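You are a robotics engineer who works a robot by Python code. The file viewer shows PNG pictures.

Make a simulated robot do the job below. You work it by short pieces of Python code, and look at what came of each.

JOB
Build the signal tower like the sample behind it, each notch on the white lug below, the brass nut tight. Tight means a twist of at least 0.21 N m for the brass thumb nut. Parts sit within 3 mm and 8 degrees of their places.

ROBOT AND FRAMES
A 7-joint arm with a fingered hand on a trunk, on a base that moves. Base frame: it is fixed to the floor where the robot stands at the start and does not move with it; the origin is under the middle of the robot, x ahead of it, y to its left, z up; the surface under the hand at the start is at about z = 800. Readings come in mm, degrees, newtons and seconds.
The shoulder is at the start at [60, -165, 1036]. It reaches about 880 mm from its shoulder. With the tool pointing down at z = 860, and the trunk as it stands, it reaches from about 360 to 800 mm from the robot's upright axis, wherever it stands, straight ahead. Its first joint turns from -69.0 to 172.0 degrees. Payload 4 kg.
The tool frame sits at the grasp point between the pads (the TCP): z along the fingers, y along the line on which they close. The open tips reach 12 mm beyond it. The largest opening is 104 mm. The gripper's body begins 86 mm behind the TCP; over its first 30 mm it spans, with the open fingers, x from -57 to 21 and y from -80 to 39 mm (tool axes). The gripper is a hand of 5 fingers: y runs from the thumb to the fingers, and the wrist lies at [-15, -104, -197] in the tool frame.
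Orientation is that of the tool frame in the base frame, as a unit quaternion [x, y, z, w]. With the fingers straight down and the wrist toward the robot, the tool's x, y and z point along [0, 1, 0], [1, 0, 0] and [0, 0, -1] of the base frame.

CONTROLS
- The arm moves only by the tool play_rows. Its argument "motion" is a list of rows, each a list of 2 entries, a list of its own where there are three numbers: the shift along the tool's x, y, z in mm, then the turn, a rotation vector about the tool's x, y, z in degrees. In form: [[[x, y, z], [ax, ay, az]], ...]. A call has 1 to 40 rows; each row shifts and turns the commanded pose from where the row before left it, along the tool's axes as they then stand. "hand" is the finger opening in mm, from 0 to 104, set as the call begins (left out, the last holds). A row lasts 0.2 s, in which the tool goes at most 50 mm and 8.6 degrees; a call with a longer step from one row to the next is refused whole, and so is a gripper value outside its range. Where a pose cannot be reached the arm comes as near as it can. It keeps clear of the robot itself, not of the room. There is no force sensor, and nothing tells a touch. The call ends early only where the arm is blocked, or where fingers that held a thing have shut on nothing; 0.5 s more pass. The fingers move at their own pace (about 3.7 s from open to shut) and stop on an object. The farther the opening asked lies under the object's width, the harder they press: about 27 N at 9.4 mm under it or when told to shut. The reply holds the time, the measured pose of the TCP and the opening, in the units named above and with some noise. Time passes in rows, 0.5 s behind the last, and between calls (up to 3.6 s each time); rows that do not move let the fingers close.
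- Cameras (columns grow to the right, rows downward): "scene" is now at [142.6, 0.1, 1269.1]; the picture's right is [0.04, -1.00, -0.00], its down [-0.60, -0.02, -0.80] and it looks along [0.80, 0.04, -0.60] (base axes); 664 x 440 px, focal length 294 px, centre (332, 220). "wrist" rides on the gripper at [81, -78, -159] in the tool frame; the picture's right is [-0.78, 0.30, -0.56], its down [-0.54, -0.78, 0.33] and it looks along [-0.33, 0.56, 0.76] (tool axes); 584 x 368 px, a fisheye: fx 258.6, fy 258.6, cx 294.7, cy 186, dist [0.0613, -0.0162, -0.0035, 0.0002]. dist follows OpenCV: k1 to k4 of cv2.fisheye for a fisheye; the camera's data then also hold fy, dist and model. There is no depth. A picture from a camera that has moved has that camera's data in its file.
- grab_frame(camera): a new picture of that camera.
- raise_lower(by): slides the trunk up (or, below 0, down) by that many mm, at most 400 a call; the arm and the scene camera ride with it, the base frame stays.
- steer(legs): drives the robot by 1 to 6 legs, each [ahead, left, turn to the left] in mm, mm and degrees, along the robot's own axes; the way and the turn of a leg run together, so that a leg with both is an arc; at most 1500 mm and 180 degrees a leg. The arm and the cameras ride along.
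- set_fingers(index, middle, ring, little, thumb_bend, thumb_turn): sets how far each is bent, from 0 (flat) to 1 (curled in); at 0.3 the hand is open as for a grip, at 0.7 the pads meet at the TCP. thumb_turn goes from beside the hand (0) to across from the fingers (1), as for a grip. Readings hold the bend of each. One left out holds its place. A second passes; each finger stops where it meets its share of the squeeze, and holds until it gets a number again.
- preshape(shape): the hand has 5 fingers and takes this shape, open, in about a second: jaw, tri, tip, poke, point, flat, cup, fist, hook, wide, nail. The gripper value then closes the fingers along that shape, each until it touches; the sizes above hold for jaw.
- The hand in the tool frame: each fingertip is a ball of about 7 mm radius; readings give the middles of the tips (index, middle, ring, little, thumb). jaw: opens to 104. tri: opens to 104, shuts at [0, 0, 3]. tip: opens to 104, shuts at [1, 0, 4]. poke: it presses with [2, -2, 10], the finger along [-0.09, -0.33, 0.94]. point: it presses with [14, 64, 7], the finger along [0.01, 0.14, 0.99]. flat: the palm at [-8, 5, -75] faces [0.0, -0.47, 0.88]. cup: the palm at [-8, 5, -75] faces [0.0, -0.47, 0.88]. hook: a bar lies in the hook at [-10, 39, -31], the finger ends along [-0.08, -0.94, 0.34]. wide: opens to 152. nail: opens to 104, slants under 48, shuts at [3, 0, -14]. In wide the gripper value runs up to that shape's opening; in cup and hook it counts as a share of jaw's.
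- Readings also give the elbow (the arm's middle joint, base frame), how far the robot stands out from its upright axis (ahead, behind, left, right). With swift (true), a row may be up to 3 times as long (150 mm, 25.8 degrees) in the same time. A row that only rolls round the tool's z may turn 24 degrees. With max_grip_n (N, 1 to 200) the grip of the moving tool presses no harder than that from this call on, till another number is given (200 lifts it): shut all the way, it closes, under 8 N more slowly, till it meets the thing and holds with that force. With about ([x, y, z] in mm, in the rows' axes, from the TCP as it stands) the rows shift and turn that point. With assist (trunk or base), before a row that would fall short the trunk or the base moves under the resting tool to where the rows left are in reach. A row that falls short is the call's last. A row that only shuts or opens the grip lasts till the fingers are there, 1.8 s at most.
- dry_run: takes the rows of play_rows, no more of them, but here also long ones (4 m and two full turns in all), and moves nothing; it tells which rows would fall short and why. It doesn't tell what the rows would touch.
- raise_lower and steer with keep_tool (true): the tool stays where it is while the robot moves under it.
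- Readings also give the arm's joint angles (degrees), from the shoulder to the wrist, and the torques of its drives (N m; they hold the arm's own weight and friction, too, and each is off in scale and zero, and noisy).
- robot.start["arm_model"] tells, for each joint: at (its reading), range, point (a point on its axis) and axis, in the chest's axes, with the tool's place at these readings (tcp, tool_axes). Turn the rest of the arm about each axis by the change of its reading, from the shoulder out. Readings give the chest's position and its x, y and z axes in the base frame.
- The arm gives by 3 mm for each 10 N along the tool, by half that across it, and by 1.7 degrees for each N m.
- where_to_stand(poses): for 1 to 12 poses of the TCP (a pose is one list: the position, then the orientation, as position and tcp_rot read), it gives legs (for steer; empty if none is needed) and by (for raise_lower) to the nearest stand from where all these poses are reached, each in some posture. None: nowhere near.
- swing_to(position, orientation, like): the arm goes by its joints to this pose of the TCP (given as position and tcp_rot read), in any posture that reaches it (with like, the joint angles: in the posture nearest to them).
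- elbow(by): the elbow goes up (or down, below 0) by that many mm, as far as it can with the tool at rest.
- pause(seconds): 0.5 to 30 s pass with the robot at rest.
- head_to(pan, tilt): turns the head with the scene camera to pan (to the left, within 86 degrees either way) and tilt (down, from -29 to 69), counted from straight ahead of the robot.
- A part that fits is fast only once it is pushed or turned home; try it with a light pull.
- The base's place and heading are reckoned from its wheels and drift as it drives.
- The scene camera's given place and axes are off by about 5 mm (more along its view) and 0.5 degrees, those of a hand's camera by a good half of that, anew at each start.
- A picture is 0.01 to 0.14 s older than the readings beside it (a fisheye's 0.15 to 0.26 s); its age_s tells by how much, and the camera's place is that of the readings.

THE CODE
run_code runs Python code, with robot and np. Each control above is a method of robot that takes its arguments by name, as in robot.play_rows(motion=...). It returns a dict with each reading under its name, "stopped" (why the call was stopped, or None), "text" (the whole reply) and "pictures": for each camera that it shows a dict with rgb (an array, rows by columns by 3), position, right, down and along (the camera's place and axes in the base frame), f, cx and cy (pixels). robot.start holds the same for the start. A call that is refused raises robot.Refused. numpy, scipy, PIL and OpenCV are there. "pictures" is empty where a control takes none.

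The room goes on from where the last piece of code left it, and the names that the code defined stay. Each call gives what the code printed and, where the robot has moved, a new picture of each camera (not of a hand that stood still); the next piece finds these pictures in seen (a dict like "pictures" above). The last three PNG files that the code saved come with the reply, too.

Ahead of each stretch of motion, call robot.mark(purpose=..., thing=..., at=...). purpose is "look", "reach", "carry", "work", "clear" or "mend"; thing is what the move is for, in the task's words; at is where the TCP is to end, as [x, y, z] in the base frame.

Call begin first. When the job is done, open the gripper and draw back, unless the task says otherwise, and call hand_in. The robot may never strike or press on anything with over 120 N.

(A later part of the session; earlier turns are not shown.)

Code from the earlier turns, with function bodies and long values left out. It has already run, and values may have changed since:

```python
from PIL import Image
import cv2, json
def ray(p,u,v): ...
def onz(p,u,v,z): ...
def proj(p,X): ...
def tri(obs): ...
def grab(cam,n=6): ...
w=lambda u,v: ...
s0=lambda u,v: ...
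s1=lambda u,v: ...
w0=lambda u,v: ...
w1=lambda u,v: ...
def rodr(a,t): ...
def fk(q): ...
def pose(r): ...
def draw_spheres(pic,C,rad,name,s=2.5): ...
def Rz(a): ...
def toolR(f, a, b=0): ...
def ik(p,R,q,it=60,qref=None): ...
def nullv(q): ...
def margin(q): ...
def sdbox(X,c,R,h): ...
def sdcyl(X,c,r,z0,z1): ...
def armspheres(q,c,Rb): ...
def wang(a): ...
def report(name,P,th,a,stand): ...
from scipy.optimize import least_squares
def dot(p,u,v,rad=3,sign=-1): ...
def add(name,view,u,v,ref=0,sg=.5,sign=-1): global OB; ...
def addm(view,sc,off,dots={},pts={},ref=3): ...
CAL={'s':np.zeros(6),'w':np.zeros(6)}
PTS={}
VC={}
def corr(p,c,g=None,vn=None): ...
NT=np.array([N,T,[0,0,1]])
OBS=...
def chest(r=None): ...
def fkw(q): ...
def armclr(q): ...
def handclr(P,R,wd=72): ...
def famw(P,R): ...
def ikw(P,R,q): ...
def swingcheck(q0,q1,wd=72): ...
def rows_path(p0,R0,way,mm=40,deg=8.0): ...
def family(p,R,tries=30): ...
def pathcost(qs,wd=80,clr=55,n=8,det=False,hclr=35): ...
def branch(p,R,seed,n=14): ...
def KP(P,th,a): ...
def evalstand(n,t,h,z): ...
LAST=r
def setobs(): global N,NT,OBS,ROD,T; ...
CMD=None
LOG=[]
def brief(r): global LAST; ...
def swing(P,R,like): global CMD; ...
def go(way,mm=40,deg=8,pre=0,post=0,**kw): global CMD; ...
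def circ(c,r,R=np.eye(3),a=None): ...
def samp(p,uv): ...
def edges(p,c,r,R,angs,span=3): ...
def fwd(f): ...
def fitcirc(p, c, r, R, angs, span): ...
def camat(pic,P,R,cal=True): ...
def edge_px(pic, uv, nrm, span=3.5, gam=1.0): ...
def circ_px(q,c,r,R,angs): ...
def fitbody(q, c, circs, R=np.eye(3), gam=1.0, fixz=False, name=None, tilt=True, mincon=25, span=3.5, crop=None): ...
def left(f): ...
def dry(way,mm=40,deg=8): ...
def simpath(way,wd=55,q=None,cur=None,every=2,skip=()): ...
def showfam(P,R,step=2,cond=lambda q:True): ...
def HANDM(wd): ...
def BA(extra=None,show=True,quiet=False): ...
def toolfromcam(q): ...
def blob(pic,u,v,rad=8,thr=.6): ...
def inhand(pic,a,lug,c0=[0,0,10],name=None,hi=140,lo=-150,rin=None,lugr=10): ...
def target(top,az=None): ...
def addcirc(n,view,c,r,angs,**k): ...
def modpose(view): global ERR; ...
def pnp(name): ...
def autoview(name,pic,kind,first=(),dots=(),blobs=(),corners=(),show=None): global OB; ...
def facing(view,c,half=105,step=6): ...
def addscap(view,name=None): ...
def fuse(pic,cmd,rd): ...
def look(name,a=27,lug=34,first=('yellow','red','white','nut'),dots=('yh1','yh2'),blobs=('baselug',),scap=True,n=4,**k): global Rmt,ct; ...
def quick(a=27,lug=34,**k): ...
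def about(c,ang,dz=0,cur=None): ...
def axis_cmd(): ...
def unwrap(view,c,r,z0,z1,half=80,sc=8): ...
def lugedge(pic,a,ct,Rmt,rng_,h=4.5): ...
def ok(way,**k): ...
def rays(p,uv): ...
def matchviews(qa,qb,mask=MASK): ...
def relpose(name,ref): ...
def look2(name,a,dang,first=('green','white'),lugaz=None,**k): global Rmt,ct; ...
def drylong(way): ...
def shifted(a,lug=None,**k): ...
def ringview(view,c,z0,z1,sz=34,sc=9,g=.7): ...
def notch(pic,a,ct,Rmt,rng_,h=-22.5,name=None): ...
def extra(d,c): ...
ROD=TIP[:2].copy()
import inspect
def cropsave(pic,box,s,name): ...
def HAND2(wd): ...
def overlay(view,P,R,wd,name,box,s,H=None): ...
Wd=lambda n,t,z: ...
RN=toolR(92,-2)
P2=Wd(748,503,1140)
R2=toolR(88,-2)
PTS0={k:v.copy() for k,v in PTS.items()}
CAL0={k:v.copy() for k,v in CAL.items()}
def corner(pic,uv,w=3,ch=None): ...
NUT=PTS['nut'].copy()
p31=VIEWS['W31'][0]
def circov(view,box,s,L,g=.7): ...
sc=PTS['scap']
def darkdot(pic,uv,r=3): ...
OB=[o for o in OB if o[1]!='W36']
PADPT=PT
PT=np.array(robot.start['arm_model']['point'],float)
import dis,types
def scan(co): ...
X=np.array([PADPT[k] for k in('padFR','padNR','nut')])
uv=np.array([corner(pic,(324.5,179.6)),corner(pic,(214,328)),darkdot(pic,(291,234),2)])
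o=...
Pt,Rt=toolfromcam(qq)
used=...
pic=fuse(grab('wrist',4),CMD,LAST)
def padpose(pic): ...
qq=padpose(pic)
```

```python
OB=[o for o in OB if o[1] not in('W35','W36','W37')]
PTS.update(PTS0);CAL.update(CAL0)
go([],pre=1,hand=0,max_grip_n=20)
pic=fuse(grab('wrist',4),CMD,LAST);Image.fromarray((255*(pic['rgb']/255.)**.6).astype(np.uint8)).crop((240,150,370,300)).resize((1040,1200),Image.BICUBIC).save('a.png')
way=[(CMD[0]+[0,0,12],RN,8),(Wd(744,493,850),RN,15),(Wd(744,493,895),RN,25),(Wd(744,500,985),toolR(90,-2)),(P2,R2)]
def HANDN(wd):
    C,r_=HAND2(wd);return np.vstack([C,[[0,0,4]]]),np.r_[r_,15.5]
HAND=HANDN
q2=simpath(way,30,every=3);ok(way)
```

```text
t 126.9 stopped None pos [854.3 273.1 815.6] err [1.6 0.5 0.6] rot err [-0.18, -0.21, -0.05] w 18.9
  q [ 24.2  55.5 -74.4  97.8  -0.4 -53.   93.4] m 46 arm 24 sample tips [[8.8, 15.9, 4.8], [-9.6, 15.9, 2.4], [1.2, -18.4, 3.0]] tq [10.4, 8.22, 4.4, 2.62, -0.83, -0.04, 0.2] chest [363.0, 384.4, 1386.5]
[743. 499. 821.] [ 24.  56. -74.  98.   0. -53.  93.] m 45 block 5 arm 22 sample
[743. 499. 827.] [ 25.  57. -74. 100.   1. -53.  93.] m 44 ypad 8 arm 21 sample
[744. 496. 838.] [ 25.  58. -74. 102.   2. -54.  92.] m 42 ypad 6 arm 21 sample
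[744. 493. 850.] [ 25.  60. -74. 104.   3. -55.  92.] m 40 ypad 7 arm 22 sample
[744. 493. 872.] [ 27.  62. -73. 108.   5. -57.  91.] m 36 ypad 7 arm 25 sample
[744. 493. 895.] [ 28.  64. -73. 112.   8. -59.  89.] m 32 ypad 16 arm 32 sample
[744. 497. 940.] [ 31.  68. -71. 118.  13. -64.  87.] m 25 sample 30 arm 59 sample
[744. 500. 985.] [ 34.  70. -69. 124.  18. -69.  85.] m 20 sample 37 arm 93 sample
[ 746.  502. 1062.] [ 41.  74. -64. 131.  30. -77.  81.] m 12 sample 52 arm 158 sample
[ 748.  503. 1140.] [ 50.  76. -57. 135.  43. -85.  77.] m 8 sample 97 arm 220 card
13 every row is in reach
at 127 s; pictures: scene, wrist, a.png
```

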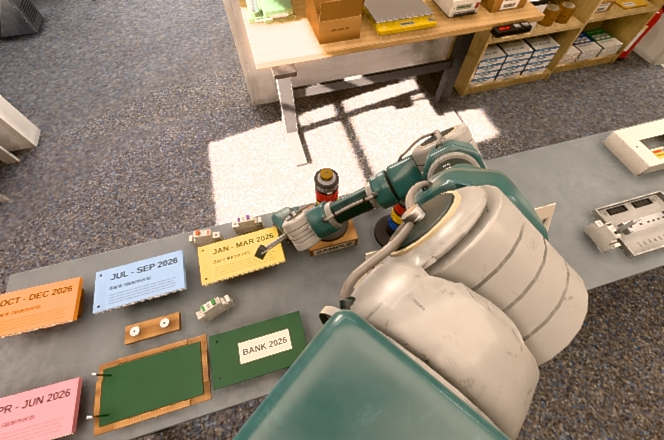

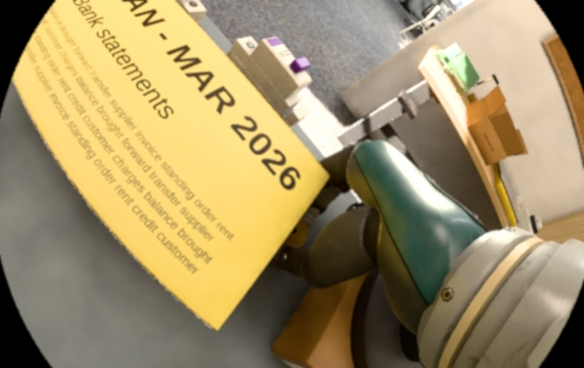

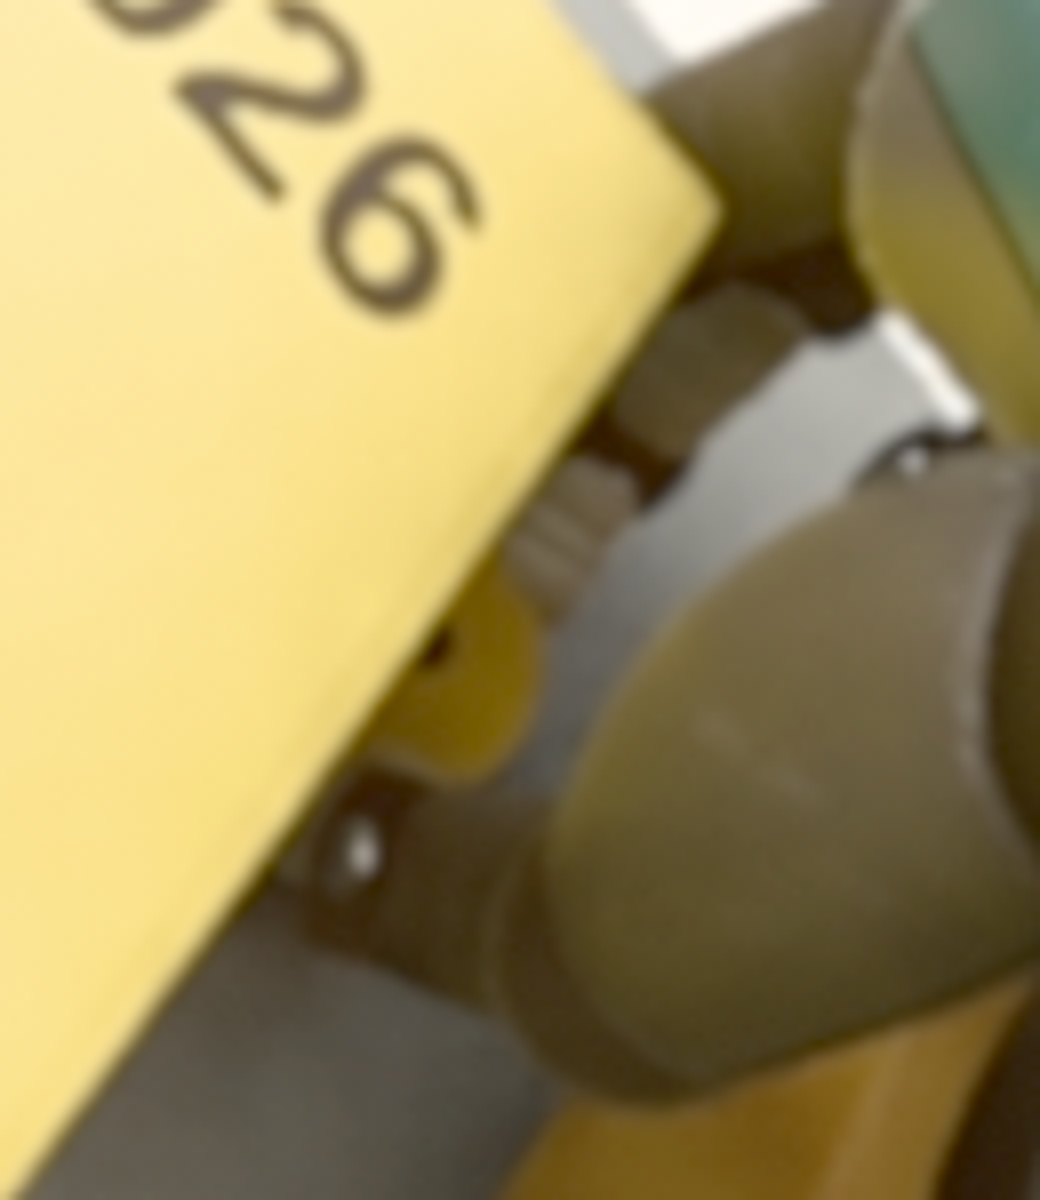

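```python
way=[(Wd(743.5,496.5,822),RN,8),(Wd(744,492,832),RN,12),(Wd(744,490,850),RN,20),(Wd(744,490,895),RN,25),(Wd(744,500,985),toolR(90,-2)),(P2,R2)]
simpath(way[:4],30,every=3)
robot.mark(purpose='carry',thing='brass nut',at=[702.,-2.,1040.])
go(way)
pic=fuse(grab('wrist',8),CMD,LAST);pN1=pic;Image.fromarray((255*(pic['rgb']/255.)**.8).astype(np.uint8)).crop((255,190,335,275)).resize((1120,1190),Image.BICUBIC).save('a.png')
```

```text
[743. 498. 818.] [ 24.  56. -74.  98.   0. -53.  93.] m 46 block 3 arm 22 sample
[744. 496. 822.] [ 24.  57. -74.  99.   0. -53.  93.] m 45 block 5 arm 21 sample
[744. 494. 827.] [ 24.  57. -74. 100.   1. -53.  93.] m 44 block 9 arm 21 sample
[744. 492. 832.] [ 25.  58. -74. 101.   1. -53.  93.] m 43 ypad 9 arm 20 sample
[744. 491. 841.] [ 25.  59. -74. 102.   2. -54.  92.] m 41 ypad 9 arm 21 sample
[744. 490. 850.] [ 25.  60. -74. 104.   3. -55.  92.] m 39 ypad 9 arm 22 sample
[744. 490. 872.] [ 26.  63. -73. 108.   5. -57.  91.] m 36 ypad 9 arm 24 sample
[744. 490. 895.] [ 28.  65. -73. 112.   7. -59.  90.] m 32 ypad 17 arm 31 sample
t 130.2 stopped None pos [ 860.6  276.9 1140.2] err [2.4 1.3 0.2] rot err [-0.19, 0.05, 0.22] w 17.9
  q [ 50.5  75.5 -57.2 135.5  42.8 -86.2  77.1] m 8 arm 218 card tips [[8.8, 15.9, 4.8], [-8.7, 15.1, 4.2], [0.0, -18.0, 2.2]] tq [10.27, 6.29, 5.7, 0.8, -1.03, 0.18, 0.17] chest [363.2, 383.5, 1385.3]
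at 130 s; pictures: scene, wrist, a.png
```

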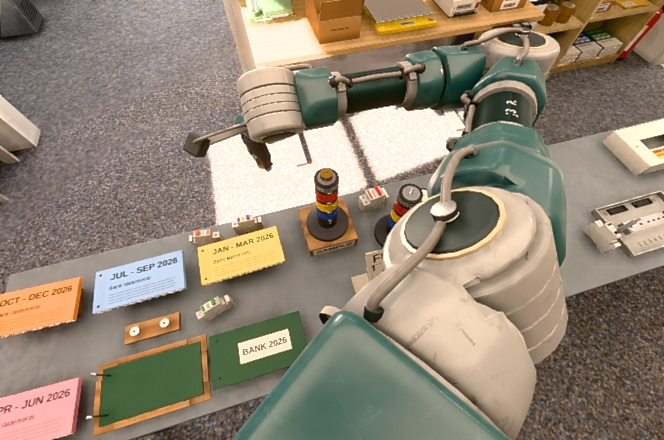

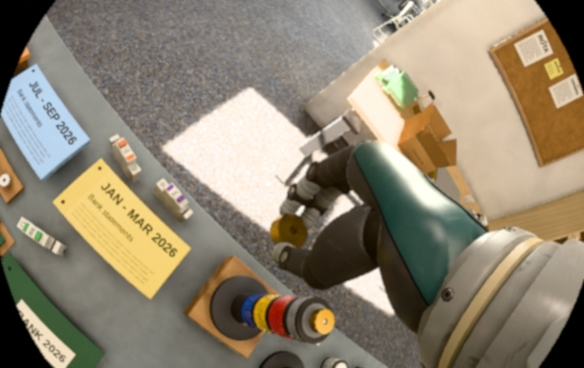

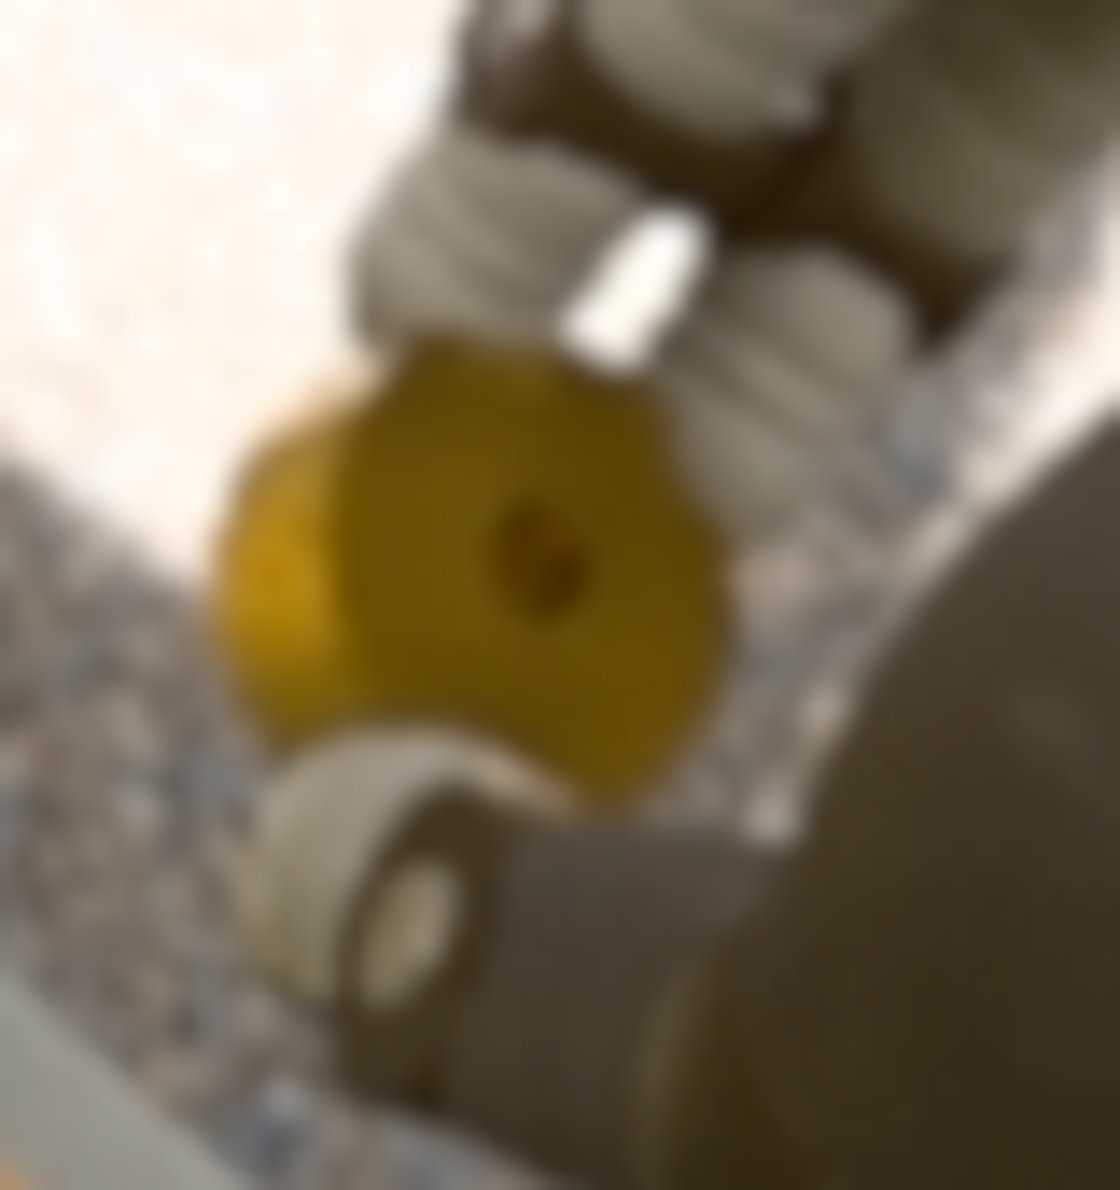

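```python
autoview('W38',pN1,'w',('yh1','yh2'),dots=('sample',))
ims=[]
for v in('W31','W33','W34','W38'):
    q_=VC[v];d=q_['position']-sc;a0=np.degrees(np.arctan2(d[1],d[0]))
    c_,_=fitbody(q_,sc,[(0,20.82,a0+np.r_[-100:101:5])],fixz=True,tilt=False)
    u0=(proj(q_,c_+[0,0,10])-22).astype(int)
    ims.append(circov(v,(*u0,*(u0+44)),14,[(c_+[0,0,5],15,(0,255,0)),(c_+[0,0,16],15,(255,0,255)),(c_+[0,0,16],3,(255,0,255))],1))
Image.fromarray(np.vstack([np.hstack(ims[:2]),np.hstack(ims[2:])])).save('a.png')
```

```text
W38 {'yh1': [0.1, -0.0], 'yh2': [-0.1, 0.1], 'sample': [0.0, -0.2]}
centre [813.98, 160.67, 1055.54] axis lean deg [0.0, 0.0] scale -1.70 [(41, 0.03, 0.14)]
centre [815.55, 160.28, 1055.54] axis lean deg [0.0, 0.0] scale -0.34 [(41, -0.01, 0.04)]
centre [814.64, 159.59, 1055.54] axis lean deg [0.0, 0.0] scale 0.35 [(41, -0.0, 0.07)]
centre [814.85, 159.95, 1055.54] axis lean deg [0.0, 0.0] scale 0.17 [(41, 0.0, 0.06)]
at 130 s; pictures: a.png
```

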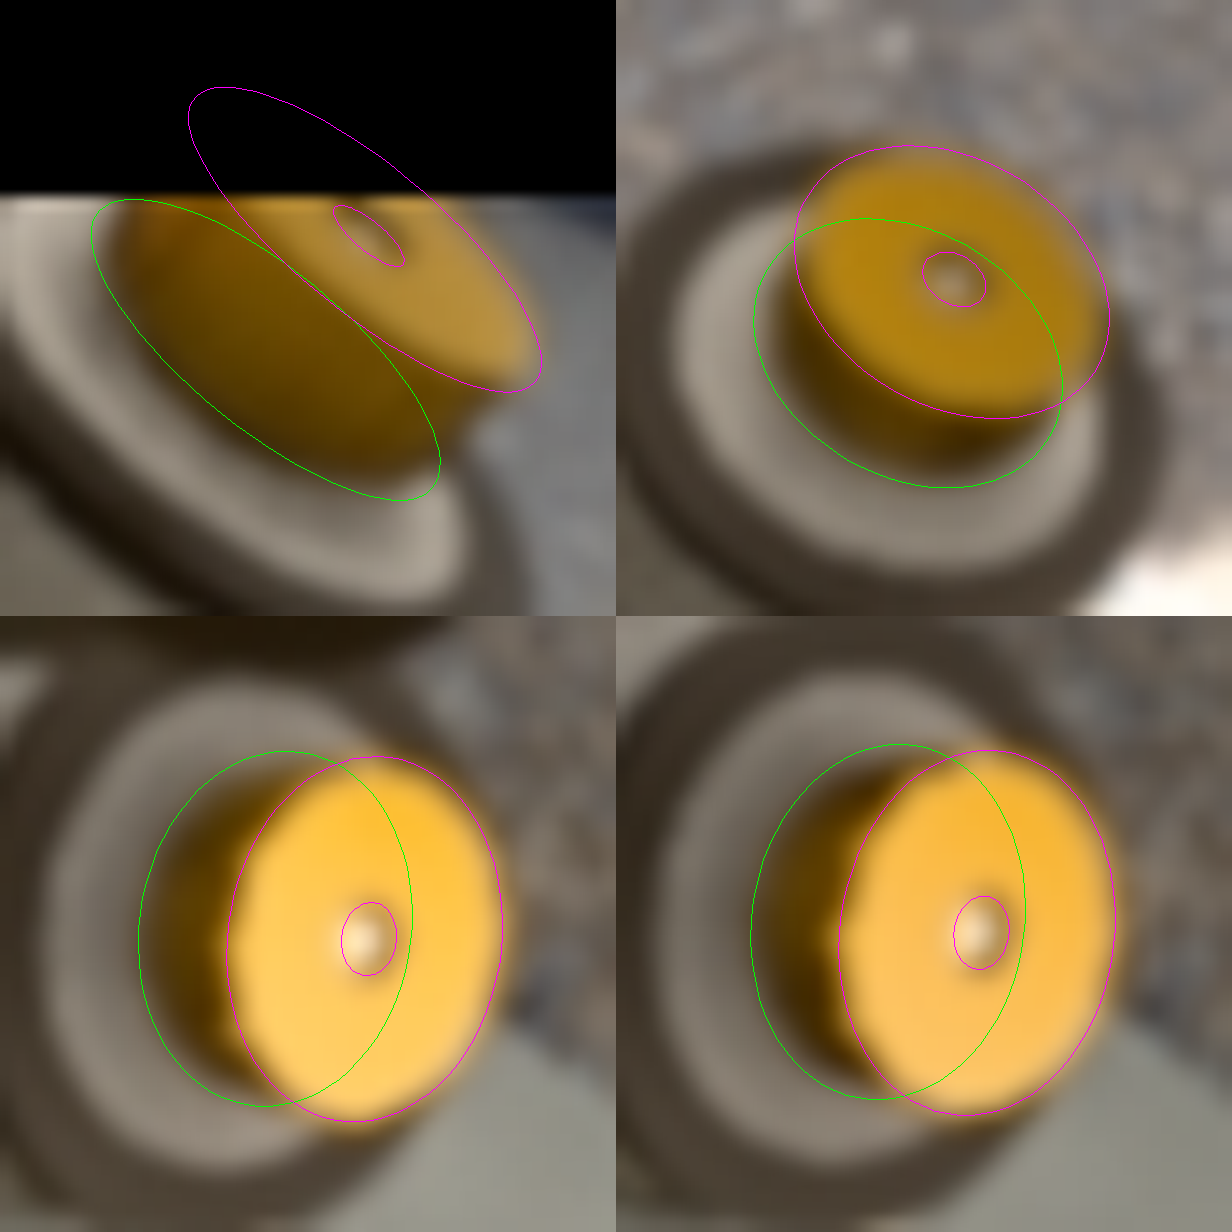

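```python
ims=[];SCC={}
for v in('W31','W33','W34'):
    q_=VC[v];d=q_['position']-sc;a0=np.degrees(np.arctan2(d[1],d[0]))
    c_,_=fitbody(q_,sc,[(0,20.82,a0+np.r_[-100:101:5])],fixz=True,tilt=False);SCC[v]=c_
    u0=(proj(q_,c_+[0,0,10])-22).astype(int)
    ims.append(circov(v,(*u0,*(u0+44)),14,[(c_+[0,0,0],11,(0,255,0)),(c_+[0,0,8],14.5,(0,255,255)),(c_+[0,0,16],14.5,(255,0,255))],.6))
H0=toolR(0,0);qh=camat(pN1,np.zeros(3),H0);uh=darkdot(pN1,(255+540/14,190+562/14),5);print(uh)
for z in(-2,0,1,2,4):print(z,H0.T@onz(qh,*uh,z))
c_=onz(qh,*uh,1);u0=(proj(qh,c_-[0,0,4])-22).astype(int)
ims.append(circov(qh,(*u0,*(u0+44)),14,[(c_-[0,0,16],11,(0,255,0)),(c_-[0,0,8],14.5,(0,255,255)),(c_,14.5,(255,0,255))],.6))
Image.fromarray(np.vstack([np.hstack(ims[:2]),np.hstack(ims[2:])])).save('a.png')
def sharp(p,box,s):
    from scipy.signal import fftconvolve
    I=(p['rgb'].astype(np.float32)/255)**2.2+1e-3;E=I.copy()
    for i in range(25): E*=cv2.GaussianBlur(I/cv2.GaussianBlur(E,(0,0),.95),(0,0),.95)
    return np.array(Image.fromarray((255*np.clip(E,0,1)**(.7/2.2)).astype(np.uint8)).crop(box).resize(((box[2]-box[0])*s,(box[3]-box[1])*s),Image.BICUBIC))
Image.fromarray(np.hstack([sharp(p31,(290,-8,334,36),14),sharp(pN1,(*u0,*(u0+44)),14)])).save('b.png')
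```

```text
centre [813.98, 160.67, 1055.54] axis lean deg [0.0, 0.0] scale -1.70 [(41, 0.03, 0.14)]
centre [815.55, 160.28, 1055.54] axis lean deg [0.0, 0.0] scale -0.34 [(41, -0.01, 0.04)]
centre [814.64, 159.59, 1055.54] axis lean deg [0.0, 0.0] scale 0.35 [(41, -0.0, 0.07)]
[294.2 230.4]
-2 [-1.5  2.5  2. ]
0 [-0.5  1.5  0. ]
1 [ 0.  1. -1.]
2 [ 0.5  0.5 -2. ]
4 [ 1.6 -0.5 -4. ]
at 130 s; pictures: a.png, b.png
```

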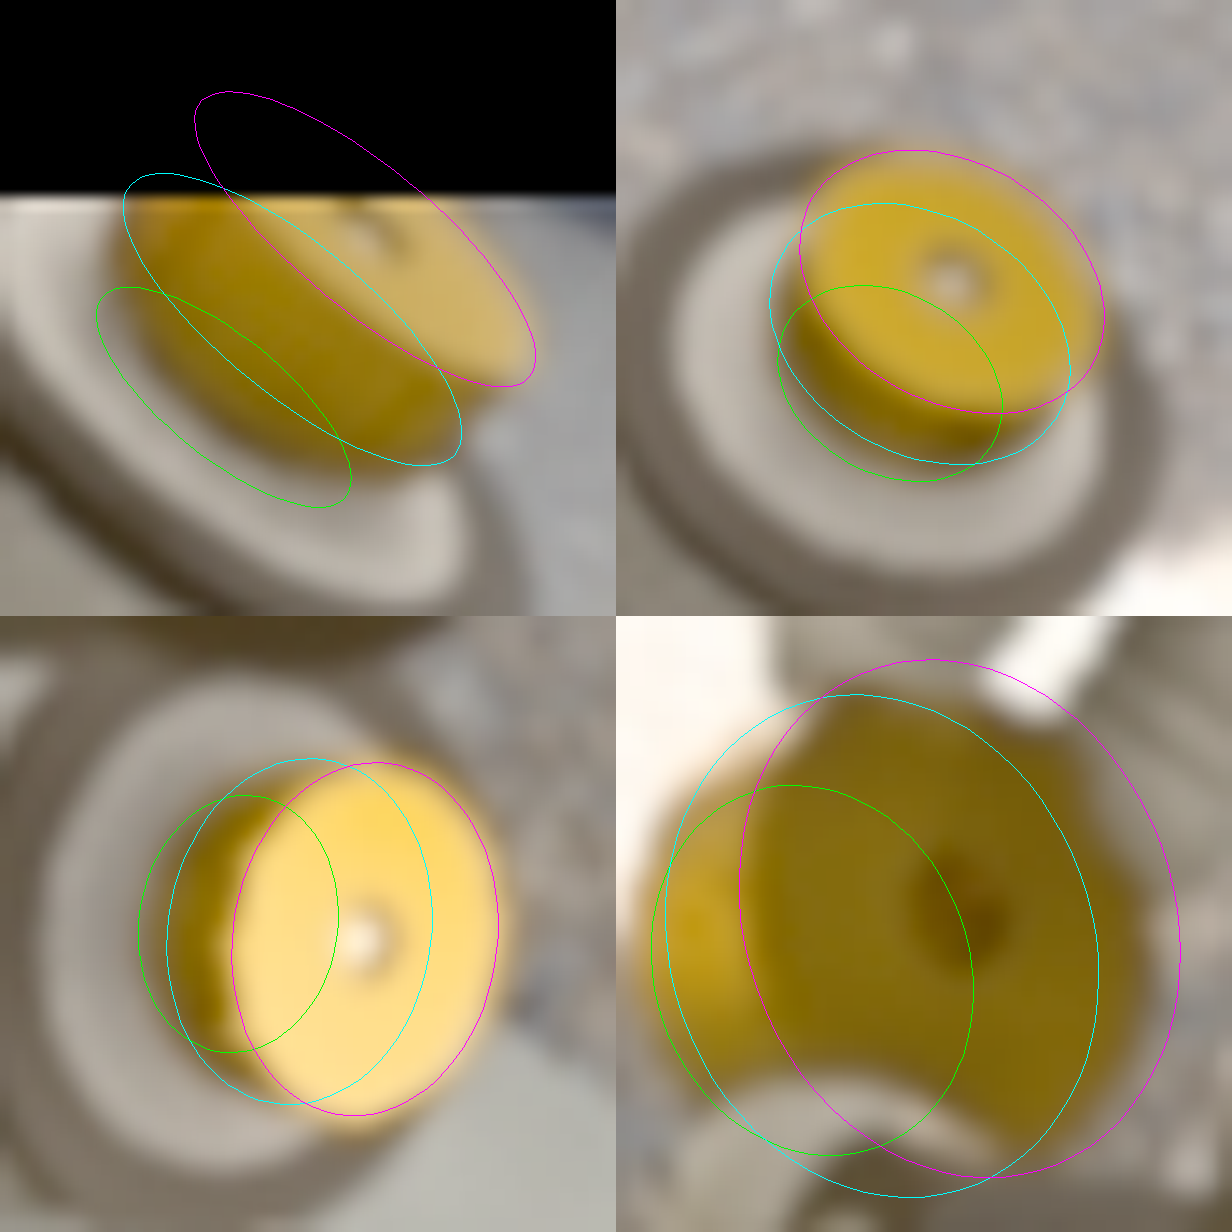

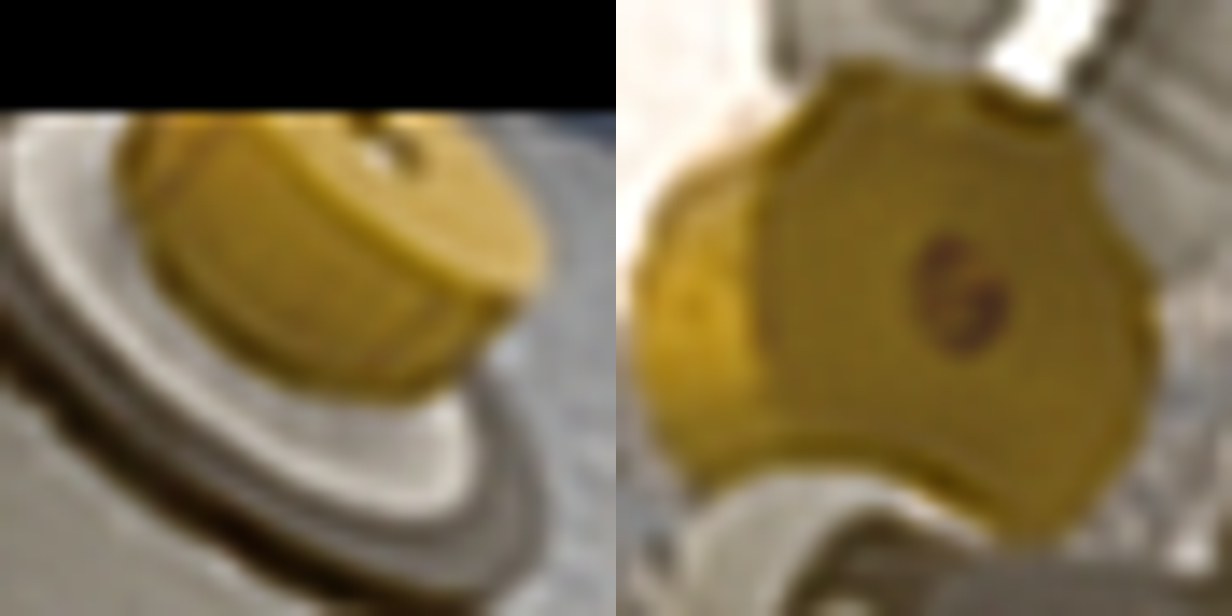

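```python
Ph=np.r_[ROD,1035.]
def strokesim(q,f0,f1,z=1035,step=10,pr=30):
    out=[]
    for f_ in np.arange(f0,f1-1,-step):
        q,ok_=ikw(np.r_[ROD,z],toolR(f_,0),q)
        if (f0-f_)%pr==0: print('   f',f_,q.round(0),'m %d'%margin(q),'clr %d %s'%armclr(q),'elb',(NT@fkw(q)[2][3]).round(0))
    return q
for f0 in (130,90):
    print('f0',f0);showfam(Ph,toolR(f0,0),step=3,cond=lambda q:abs(q[4])<100 and q[2]<-30)
q_,_=ikw(Ph,toolR(116,0),np.array([53.1,125.4,-108.6,119.7,-11.4,7.8,83.2]))
strokesim(q_,116,-274)
```

```text
f0 130
[ 109.  141. -120.  113.  100.  -55.  -55.] m 6 clr 132 card elb [ 319.   47. 1295.]
[ 107.  140. -120.  113.  -79.   54.  124.] m 7 clr 133 card elb [ 321.   44. 1303.]
[ 119.  145. -119.  113.  -87.   66.  126.] m 1 clr 120 card elb [ 310.   67. 1244.]
[  83.  130. -117.  113.  -59.   34.  114.] m 16 clr 146 card elb [ 366.   29. 1402.]
[  68.  126. -112.  113.  -40.   26.  100.] m 20 clr 152 card elb [ 401.   35. 1449.]
[  55.  124. -108.  113.  -20.   22.   83.] m 23 clr 157 card elb [ 430.   45. 1478.]
[  44.  122. -103.  113.    1.   21.   65.] m 25 clr 160 card elb [ 456.   57. 1499.]
[ 32. 121. -97. 113.  21.  22.  47.] m 26 clr 163 card elb [ 483.   71. 1517.]
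[ 18. 120. -90. 113.  40.  26.  31.] m 26 clr 166 card elb [ 515.   92. 1532.]
[  0. 121. -81. 113.  57.  33.  18.] m 25 clr 169 card elb [ 555.  122. 1543.]
[-20. 124. -72. 113.  71.  44.  10.] m 23 clr 172 card elb [ 603.  165. 1545.]
[-42. 129. -65. 113.  82.  58.   6.] m 18 clr 172 card elb [ 654.  221. 1527.]
[-63. 136. -61. 113.  93.  75.   5.] m 3 clr 170 card elb [ 697.  285. 1483.]
f0 90
[ 100.  144. -123.  127.   60.  -38.   11.] m 2 clr 128 card elb [ 290.   46. 1326.]
[  84.  136. -121.  127.   52.  -25.   28.] m 10 clr 137 card elb [ 332.   32. 1400.]
[  72.  131. -118.  127.   37.  -17.   49.] m 15 clr 142 card elb [ 367.   34. 1443.]
[  63.  129. -114.  127.   19.  -14.   71.] m 17 clr 145 card elb [ 392.   39. 1468.]
[  55.  127. -111.  127.   -0.  -13.   92.] m 17 clr 148 card elb [ 413.   45. 1486.]
[  47.  125. -108.  127.  -19.  -14.  114.] m 17 clr 150 card elb [ 435.   53. 1502.]
[  37.  123. -103.  127.  -36.  -17.  135.] m 17 clr 152 card elb [ 462.   66. 1519.]
[ 22. 122. -94. 127. -50. -23. 154.] m 17 clr 155 card elb [ 501.   89. 1537.]
[  1. 122. -83. 127. -58. -33. 168.] m 3 clr 158 card elb [ 551.  124. 1551.]
[ -58.  137.  -59.  127.  -58.  -69. -164.] m 7 clr 156 card elb [ 691.  284. 1501.]
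   f 116 [  53.  125. -108.  118.  -11.   10.   84.] m 21 clr 153 card elb [ 425.   47. 1488.]
   f 86 [  55.  127. -111.  128.    0.  -17.   95.] m 16 clr 147 card elb [ 414.   45. 1485.]
   f 56 [  62.  123. -113.  135.   12.  -47.  109.] m 8 clr 144 card elb [ 423.   39. 1459.]
   f 26 [  69.  115. -114.  136.   26.  -74.  127.] m 7 clr 143 card elb [ 461.   40. 1424.]
   f -4 [  76.  107. -113.  131.   45.  -91.  148.] m 12 clr 154 card elb [ 505.   51. 1397.]
   f -34 [  81.  101. -113.  122.   66.  -99.  169.] m 3 clr 154 sample elb [ 534.   64. 1385.]
   f -64 [  84.   99. -113.  112.   84. -100.  187.] m -15 clr 156 sample elb [ 545.   70. 1381.]
   f -94 [  86.  100. -114.  103.  100.  -97.  204.] m -31 clr 177 sample elb [ 540.   67. 1380.]
   f -124 [  88.  104. -115.   97.  113.  -90.  220.] m -48 clr 186 rod elb [ 519.   57. 1379.]
   f -154 [  89.  111. -116.   96.  122.  -80.  237.] m -65 clr 190 rod elb [ 482.   44. 1378.]
   f -184 [  89.  119. -117.  100.  126.  -66.  256.] m -84 clr 177 card elb [ 433.   32. 1378.]
   f -214 [  86.  127. -117.  108.  125.  -47.  278.] m -106 clr 154 card elb [ 384.   28. 1388.]
   f -244 [  73.  130. -116.  118.  117.  -19.  310.] m -137 clr 145 card elb [ 373.   32. 1436.]
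   f -274 [ 21. 122. -94. 128. 137.  26. 330.] m -158 clr 155 card elb [ 503.   89. 1537.]
at 130 s; pictures: none, as the robot has not moved
```

```python
P3=Wd(685,200,1150);R3=toolR(130,0)
q3,_=ikw(P3,R3,np.array([45,137,-92,121,-18,28,98.]));print(q3.round(0),margin(q3))
swingcheck(LAST['joint angles'],q3,30)
clr=min(min(handclr(*fkw(np.array(LAST['joint angles'])*(1-k)+q3*k)[:2],30).values()) for k in np.linspace(0,1,21));print(clr)
simpath([(np.r_[ROD,1110],toolR(210,0)),(np.r_[ROD,1080],toolR(290,0)),(np.r_[ROD,1068],toolR(370,0))],30,q=q3,cur=(P3,R3),every=3)
if clr>30:
    swing(P3,R3,q3)
    pN2=fuse(grab('wrist',10),CMD,LAST);sN2=grab('scene',12)
    Image.fromarray(np.hstack([circov(pN2,(264,200,324,260),12,[],.8),sharp(pN2,(264,200,324,260),12)])).save('a.png')
    autoview('S39',sN2,'s',('yh1','yh2'),dots=('sample',));u0=(proj(VC['S39'],P3)-20).astype(int)
    Image.fromarray(circov(sN2,(*u0,*(u0+40)),24,[],.8)).save('b.png')
```

```text
[ 44. 136. -87. 119. -21.  32.  95.] 11.108655766372237
[ 747.  504. 1142.] z [ 0. -0. -1.] sample 99 arm 218 card
[ 789.  489. 1145.] z [ 0.1  0.  -1. ] sample 94 arm 211 sample
[ 821.  466. 1152.] z [ 0.3  0.  -1. ] sample 93 arm 202 sample
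[ 838.  437. 1159.] z [ 0.4  0.1 -0.9] sample 93 arm 202 sample
[ 840.  403. 1163.] z [ 0.4  0.1 -0.9] sample 90 arm 213 sample
[ 826.  363. 1162.] z [ 0.4  0.1 -0.9] sample 85 arm 237 sample
[ 795.  316. 1156.] z [ 0.3  0.1 -1. ] sample 83 arm 244 card
[ 748.  261. 1150.] z [ 0.2  0.  -1. ] sample 97 arm 252 card
[ 685.  200. 1150.] z [-0. -0. -1.] rod 104 arm 264 card
83
[ 680.  196. 1130.] [ 49. 124. -85. 106. -31.  60.  72.] m 22 rod 84 arm 263 card
[ 675.  193. 1110.] [ 47. 114. -79. 100. -44.  80.  51.] m 33 rod 64 arm 262 rod
[ 675.  193. 1095.] [ 45. 106. -73. 103. -63.  93.  31.] m 22 rod 49 arm 241 sample
[ 675.  193. 1080.] [ 43. 103. -71. 113. -85.  98.  10.] m 17 rod 34 arm 198 sample
[ 675.  193. 1074.] [  40.  105.  -72.  127. -109.   94.  -13.] m 17 rod 28 arm 192 sample
[ 675.  193. 1068.] [  34.  114.  -79.  138. -136.   76.  -34.] m 6 rod 22 arm 185 card
Traceback (most recent call last):
  File "code106", line 7, in <module>
    swing(P3,R3,q3)
    ~~~~~^^^^^^^^^^
  File "code24", line 9, in swing
    r=robot.swing_to(position=[float(x) for x in P],orientation=Rot.from_matrix(R).as_quat().tolist(),like=[float(x) for x in like]);CMD=(np.array(P,float),R);brief(r);return r
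Refused: it found no way there; nothing moved
at 130 s; pictures: scene, wrist
```

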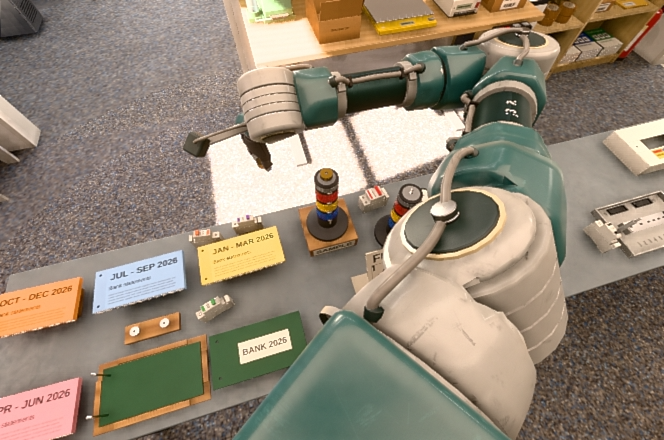

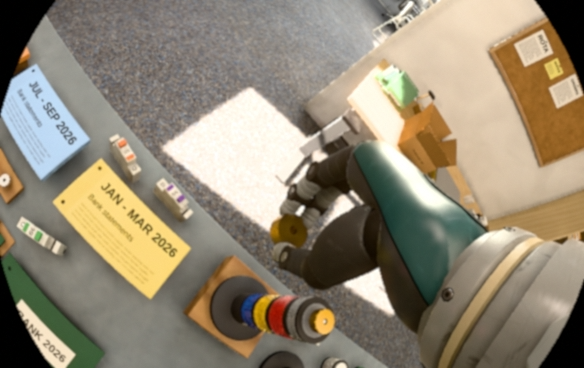

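```python
qn=np.array(LAST['joint angles'])
for fs in ((120,150,190),(100,115,130),(80,70,60)):
    way=[(Wd(750,400,1135),toolR(fs[0],0)),(Wd(725,290,1130),toolR(fs[1],0)),(Wd(680,195,1110),toolR(fs[2],0))]
    simpath(way,30,every=3);ok(way)
for f_ in (100,112,120,130):
    F=[q for q in famw(P3,toolR(f_,0)) if abs(q[4])<100 and q[2]<-30]
    o_=[(round(max(np.degrees(np.arccos(-fkw(qn*(1-k)+q*k)[1][2,2])) for k in np.linspace(0.1,.9,9))),q.round(0).tolist()) for q in F];o_.sort();print(f_,o_[:2])
```

```text
[ 749.  452. 1138.] [ 46.  95. -59. 135.  51. -57.  59.] m 8 sample 59 arm 227 sample
[ 750.  400. 1135.] [ 41. 108. -62. 130.  72. -32.  26.] m 13 sample 43 arm 239 sample
[ 738.  345. 1132.] [ 44. 116. -71. 124. 115. -27. -32.] m 19 sample 41 arm 259 sample
[ 725.  290. 1130.] [ 59. 118. -83. 116. 132. -43. -67.] m 28 sample 60 arm 263 card
[ 703.  243. 1120.] [ 64. 118. -89. 108. 137. -60. -92.] m 27 rod 89 arm 259 card
[ 680.  195. 1110.] [  65.  117.  -92.  101.  135.  -75. -113.] m 29 rod 64 arm 254 card
14 every row is in reach
[ 749.  452. 1138.] [ 46.  92. -58. 137.  46. -66.  71.] m 7 sample 59 arm 226 sample
[ 750.  400. 1135.] [ 44. 106. -63. 136.  51. -46.  61.] m 8 sample 43 arm 237 sample
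[ 738.  345. 1132.] [ 39. 118. -68. 134.  59. -25.  45.] m 10 sample 41 arm 251 card
[ 725.  290. 1130.] [  6. 134. -63. 129.  78.  12.  25.] m 12 sample 61 arm 262 card
[ 703.  243. 1120.] [ -1. 136. -71. 124.  64.  29.  29.] m 10 rod 89 arm 252 card
[ 680.  195. 1110.] [ -4. 134. -79. 118.  54.  40.  27.] m 12 rod 64 arm 240 card
9 every row is in reach
[ 749.  452. 1138.] [ 47.  88. -58. 138.  44. -77.  81.] m 6 sample 59 arm 225 sample
[ 750.  400. 1135.] [ 44. 100. -61. 139.  44. -66.  84.] m 5 sample 43 arm 232 sample
[ 738.  345. 1132.] [ 43. 111. -67. 141.  42. -57.  89.] m 3 sample 41 arm 241 card
[ 725.  290. 1130.] [ 44. 121. -74. 141.  39. -49.  92.] m 3 sample 67 arm 239 card
[ 703.  243. 1120.] [ 46. 128. -84. 141.  32. -43.  97.] m 2 rod 89 arm 228 card
[ 680.  195. 1110.] [ 48. 133. -93. 140.  26. -38. 100.] m 4 rod 64 arm 218 card
9 every row is in reach
100 [(2, [30.0, 141.0, -85.0, 130.0, 33.0, 7.0, 68.0]), (2, [31.0, 141.0, -86.0, 130.0, 26.0, 7.0, 75.0])]
112 [(2, [23.0, 140.0, -84.0, 126.0, 34.0, 19.0, 59.0]), (2, [26.0, 140.0, -84.0, 126.0, 27.0, 18.0, 66.0])]
120 [(1, [19.0, 139.0, -83.0, 123.0, 31.0, 26.0, 57.0]), (3, [15.0, 140.0, -82.0, 123.0, 38.0, 27.0, 51.0])]
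130 [(2, [11.0, 139.0, -80.0, 119.0, 33.0, 35.0, 48.0]), (2, [16.0, 138.0, -81.0, 119.0, 27.0, 33.0, 54.0])]
at 130 s; pictures: scene, wrist
```

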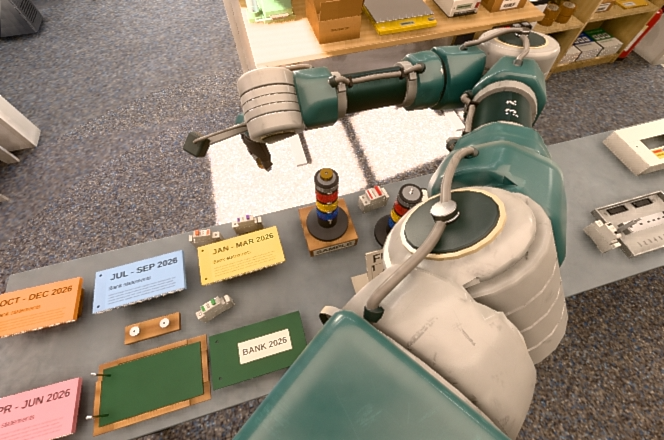

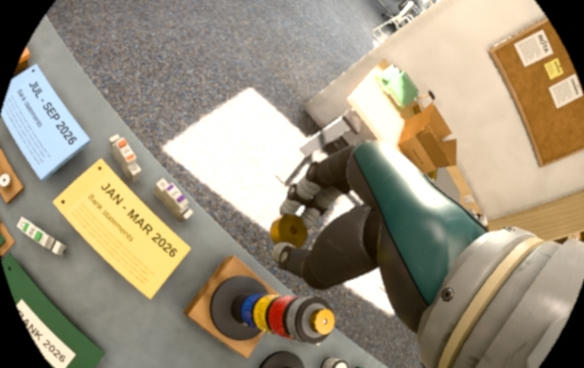

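```python
P3=Wd(680,196,1135)
F=[q for q in famw(P3,R3) if abs(q[4])<100 and q[2]<-30 and q[5]>0];q3=min(F,key=lambda q:abs(q[0]-24));print(q3.round(0))
swingcheck(qn,q3,30)
clr=min(min(handclr(*fkw(qn*(1-k)+q3*k)[:2],30).values()) for k in np.linspace(0,1,21));print(clr)
if clr>30:
    swing(P3,R3,q3)
    pN2=fuse(grab('wrist',10),CMD,LAST);sN2=grab('scene',12)
    Image.fromarray(np.hstack([circov(pN2,(264,200,324,260),12,[],.8),sharp(pN2,(264,200,324,260),12)])).save('a.png')
    autoview('S39',sN2,'s',('yh1','yh2'),dots=('sample',));u0=(proj(VC['S39'],P3)-20).astype(int)
    Image.fromarray(circov(sN2,(*u0,*(u0+40)),24,[],.8)).save('b.png');print(LAST["joints allow a turn about the tool's z of"])
```

```text
[ 25. 136. -85. 119.  14.  30.  63.]
[ 747.  504. 1142.] z [ 0. -0. -1.] sample 99 arm 218 card
[ 768.  480. 1121.] z [ 0. -0. -1.] sample 70 arm 202 sample
[ 783.  450. 1104.] z [ 0.1 -0.  -1. ] sample 37 arm 185 sample
[ 790.  412. 1092.] z [ 0.1 -0.  -1. ] sample 10 arm 181 sample
[ 788.  371. 1086.] z [ 0.1 -0.  -1. ] sample 4 arm 191 sample
[ 776.  327. 1086.] z [ 0.1 -0.  -1. ] sample 23 arm 210 card
[ 753.  282. 1094.] z [ 0.1 -0.  -1. ] sample 49 arm 217 card
[ 721.  237. 1110.] z [ 0.1 -0.  -1. ] rod 81 arm 232 card
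[ 680.  196. 1135.] z [ 0. -0. -1.] rod 89 arm 256 card
3
at 130 s; pictures: none, as the robot has not moved
```

```python
way=[(Wd(750,400,1130),toolR(128,0)),(Wd(725,290,1125),toolR(168,0)),(Wd(685,210,1100),toolR(208,0)),(np.r_[ROD,1066],toolR(240,0))]
q_=simpath(way,30,every=3);ok(way)
q_,_=ikw(Ph,toolR(240,0),q_);q_=strokesim(q_,240,-40,step=5,pr=20)
for f1 in (100,-20,-40): 
    rows=rows_path(*CMD,way+[(Ph,toolR(240,0))]+[(Ph,toolR(f_,0)) for f_ in np.arange(220,f1-1,-20)],400,45)
    print(f1,len(rows),robot.dry_run(motion=rows)['text'].split('\n')[0])
```

```text
[ 749.  452. 1135.] [ 45.  96. -59. 135.  53. -53.  54.] m 9 sample 56 arm 225 sample
[ 750.  400. 1130.] [ 40. 108. -61. 127.  85. -29.   7.] m 16 sample 38 arm 235 sample
[ 738.  345. 1128.] [ 49. 113. -73. 119. 125. -36. -53.] m 24 sample 36 arm 253 sample
[ 725.  290. 1125.] [ 57. 113. -80. 110. 136. -55. -84.] m 27 sample 56 arm 264 rod
[ 705.  250. 1112.] [  58.  112.  -83.  104.  136.  -69. -104.] m 27 sample 83 arm 257 rod
[ 685.  210. 1100.] [  58.  111.  -85.  100.  132.  -80. -123.] m 32 rod 56 arm 249 rod
[ 680.  201. 1083.] [  56.  107.  -85.   99.  126.  -85. -133.] m 29 rod 38 arm 234 rod
[ 675.  193. 1066.] [  55.  104.  -86.  100.  118.  -89. -144.] m 26 rod 20 arm 217 rod
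20 every row is in reach
   f 240 [  54.  102.  -89.   98.  118.  -84. -145.] m 26 clr 190 rod elb [ 541.   69. 1414.]
   f 220 [  54.  105.  -92.   96.  128.  -77. -136.] m 35 clr 194 rod elb [ 527.   63. 1424.]
   f 200 [  55.  109.  -96.   96.  137.  -68. -128.] m 27 clr 198 rod elb [ 508.   57. 1435.]
   f 180 [  55.  113. -100.   99.  145.  -57. -119.] m 19 clr 194 card elb [ 485.   50. 1448.]
   f 160 [  56.  118. -103.  104.  151.  -45. -110.] m 12 clr 176 card elb [ 461.   46. 1460.]
   f 140 [  56.  122. -107.  110.  157.  -30. -101.] m 6 clr 162 card elb [ 438.   44. 1472.]
   f 120 [  55.  125. -109.  117.  163.  -14.  -93.] m 1 clr 153 card elb [ 424.   45. 1483.]
   f 100 [  53.  126. -110.  124.  170.    4.  -85.] m -5 clr 149 card elb [ 419.   47. 1491.]
   f 80 [  53.  126. -110.  130.  178.   23.  -77.] m -14 clr 148 card elb [ 422.   47. 1489.]
   f 60 [  56.  123. -111.  134.  188.   42.  -69.] m -23 clr 146 card elb [ 433.   44. 1474.]
   f 40 [  59.  118. -110.  137.  198.   61.  -59.] m -34 clr 144 card elb [ 453.   43. 1452.]
   f 20 [  64.  112. -109.  136.  210.   77.  -46.] m -46 clr 146 card elb [ 480.   46. 1429.]
   f 0 [  68.  107. -108.  132.  223.   88.  -33.] m -59 clr 153 card elb [ 507.   53. 1410.]
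   f -20 [  72.  103. -107.  127.  237.   95.  -20.] m -73 clr 162 sample elb [ 528.   61. 1397.]
   f -40 [  74.  100. -107.  120.  250.   98.   -7.] m -86 clr 153 sample elb [ 541.   68. 1391.]
100 12 every row is in reach
-20 18 every row is in reach
-40 19 every row is in reach
at 130 s; pictures: scene, wrist
```

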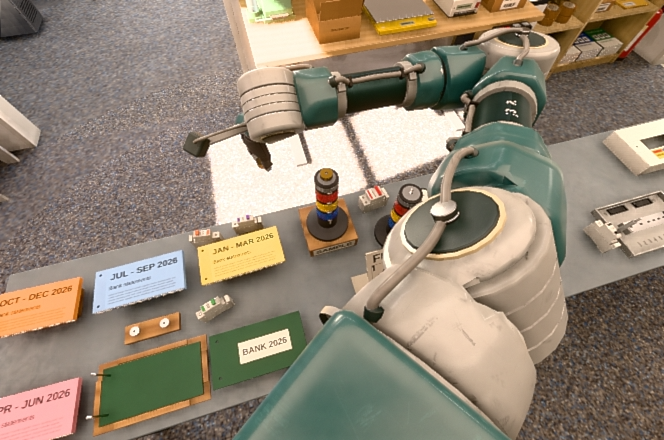

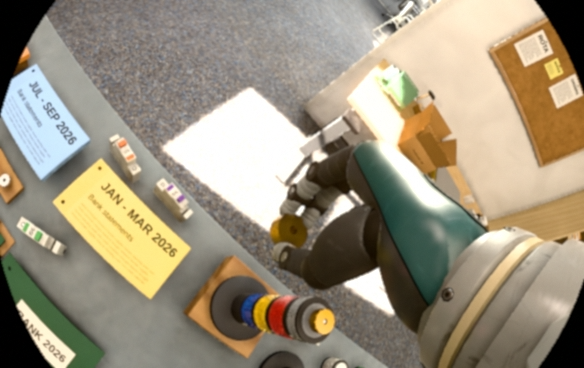

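```python
for fs in ((88,90,98),(90,95,105)):
    wayA=[(Wd(755,400,1128),toolR(fs[0],0)),(Wd(735,290,1122),toolR(fs[1],0)),(Wd(700,215,1110),toolR(fs[2],0)),(Wd(680,195,1100),toolR(135,0))]
    wayB=[(np.r_[ROD,1090],toolR(210,0)),(np.r_[ROD,1078],toolR(290,0)),(np.r_[ROD,1066],toolR(370,0))]
    simpath(wayA+wayB,30,every=3)
    rows=rows_path(*CMD,wayA,40,8)+rows_path(*wayA[-1],wayB,40,16);print(len(rows),robot.dry_run(motion=rows)['text'].split('\n')[0])
```

```text
[ 752.  452. 1134.] [ 46.  89. -58. 137.  44. -72.  77.] m 7 sample 56 arm 222 sample
[ 755.  400. 1128.] [ 43. 102. -62. 137.  45. -57.  76.] m 7 sample 36 arm 227 sample
[ 745.  345. 1125.] [ 42. 114. -69. 137.  43. -42.  74.] m 7 sample 34 arm 240 card
[ 735.  290. 1122.] [ 41. 123. -76. 135.  42. -28.  71.] m 9 sample 60 arm 238 card
[ 718.  252. 1116.] [ 40. 129. -83. 133.  40. -16.  66.] m 11 sample 86 arm 231 card
[ 700.  215. 1110.] [ 38. 132. -89. 129.  38.  -4.  62.] m 14 rod 70 arm 226 card
[ 690.  205. 1105.] [ 27. 132. -87. 122.  30.  16.  55.] m 15 rod 61 arm 227 card
[ 680.  195. 1100.] [ 21. 130. -86. 115.  21.  31.  51.] m 17 rod 54 arm 228 card
[ 677.  194. 1095.] [ 11. 124. -74. 104.  -0.  52.  42.] m 23 rod 49 arm 247 card
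[ 675.  193. 1090.] [  3. 119. -60.  99. -22.  66.  31.] m 27 rod 44 arm 253 rod
[ 675.  193. 1084.] [ -5. 116. -45. 103. -47.  74.  19.] m 30 rod 38 arm 237 sample
[ 675.  193. 1078.] [-10. 117. -36. 113. -71.  75.   5.] m 30 rod 32 arm 204 sample
[ 675.  193. 1072.] [-14. 121. -37. 127. -98.  68.  -6.] m 17 rod 26 arm 196 sample
[ 675.  193. 1066.] [ -14.  126.  -48.  137. -137.   57.  -13.] m 6 rod 20 arm 195 card
29 every row is in reach
[ 752.  452. 1134.] [ 46.  90. -58. 137.  44. -71.  76.] m 7 sample 56 arm 222 sample
[ 755.  400. 1128.] [ 43. 102. -62. 136.  45. -55.  74.] m 7 sample 36 arm 227 sample
[ 745.  345. 1125.] [ 42. 114. -69. 136.  45. -39.  70.] m 8 sample 34 arm 241 card
[ 735.  290. 1122.] [ 40. 124. -76. 133.  46. -23.  64.] m 10 sample 59 arm 239 card
[ 718.  252. 1116.] [ 36. 129. -81. 131.  45.  -9.  57.] m 13 sample 84 arm 234 card
[ 700.  215. 1110.] [ 31. 132. -86. 127.  42.   4.  53.] m 14 rod 70 arm 229 card
[ 690.  205. 1105.] [ 22. 132. -85. 121.  35.  20.  50.] m 15 rod 61 arm 229 card
[ 680.  195. 1100.] [ 17. 130. -84. 115.  26.  32.  46.] m 17 rod 54 arm 229 card
[ 677.  194. 1095.] [  6. 125. -73. 104.   4.  52.  38.] m 22 rod 49 arm 248 card
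[ 675.  193. 1090.] [ -2. 121. -58.  99. -18.  64.  28.] m 26 rod 44 arm 254 rod
[ 675.  193. 1084.] [-11. 119. -43. 103. -42.  71.  16.] m 27 rod 38 arm 237 sample
[ 675.  193. 1078.] [-17. 122. -34. 113. -67.  70.   3.] m 25 rod 32 arm 204 sample
[ 675.  193. 1072.] [-21. 127. -35. 127. -96.  61.  -5.] m 17 rod 26 arm 197 sample
[ 675.  193. 1066.] [ -21.  130.  -46.  137. -138.   53.   -7.] m 6 rod 20 arm 196 card
28 every row is in reach
at 130 s; pictures: scene, wrist
```

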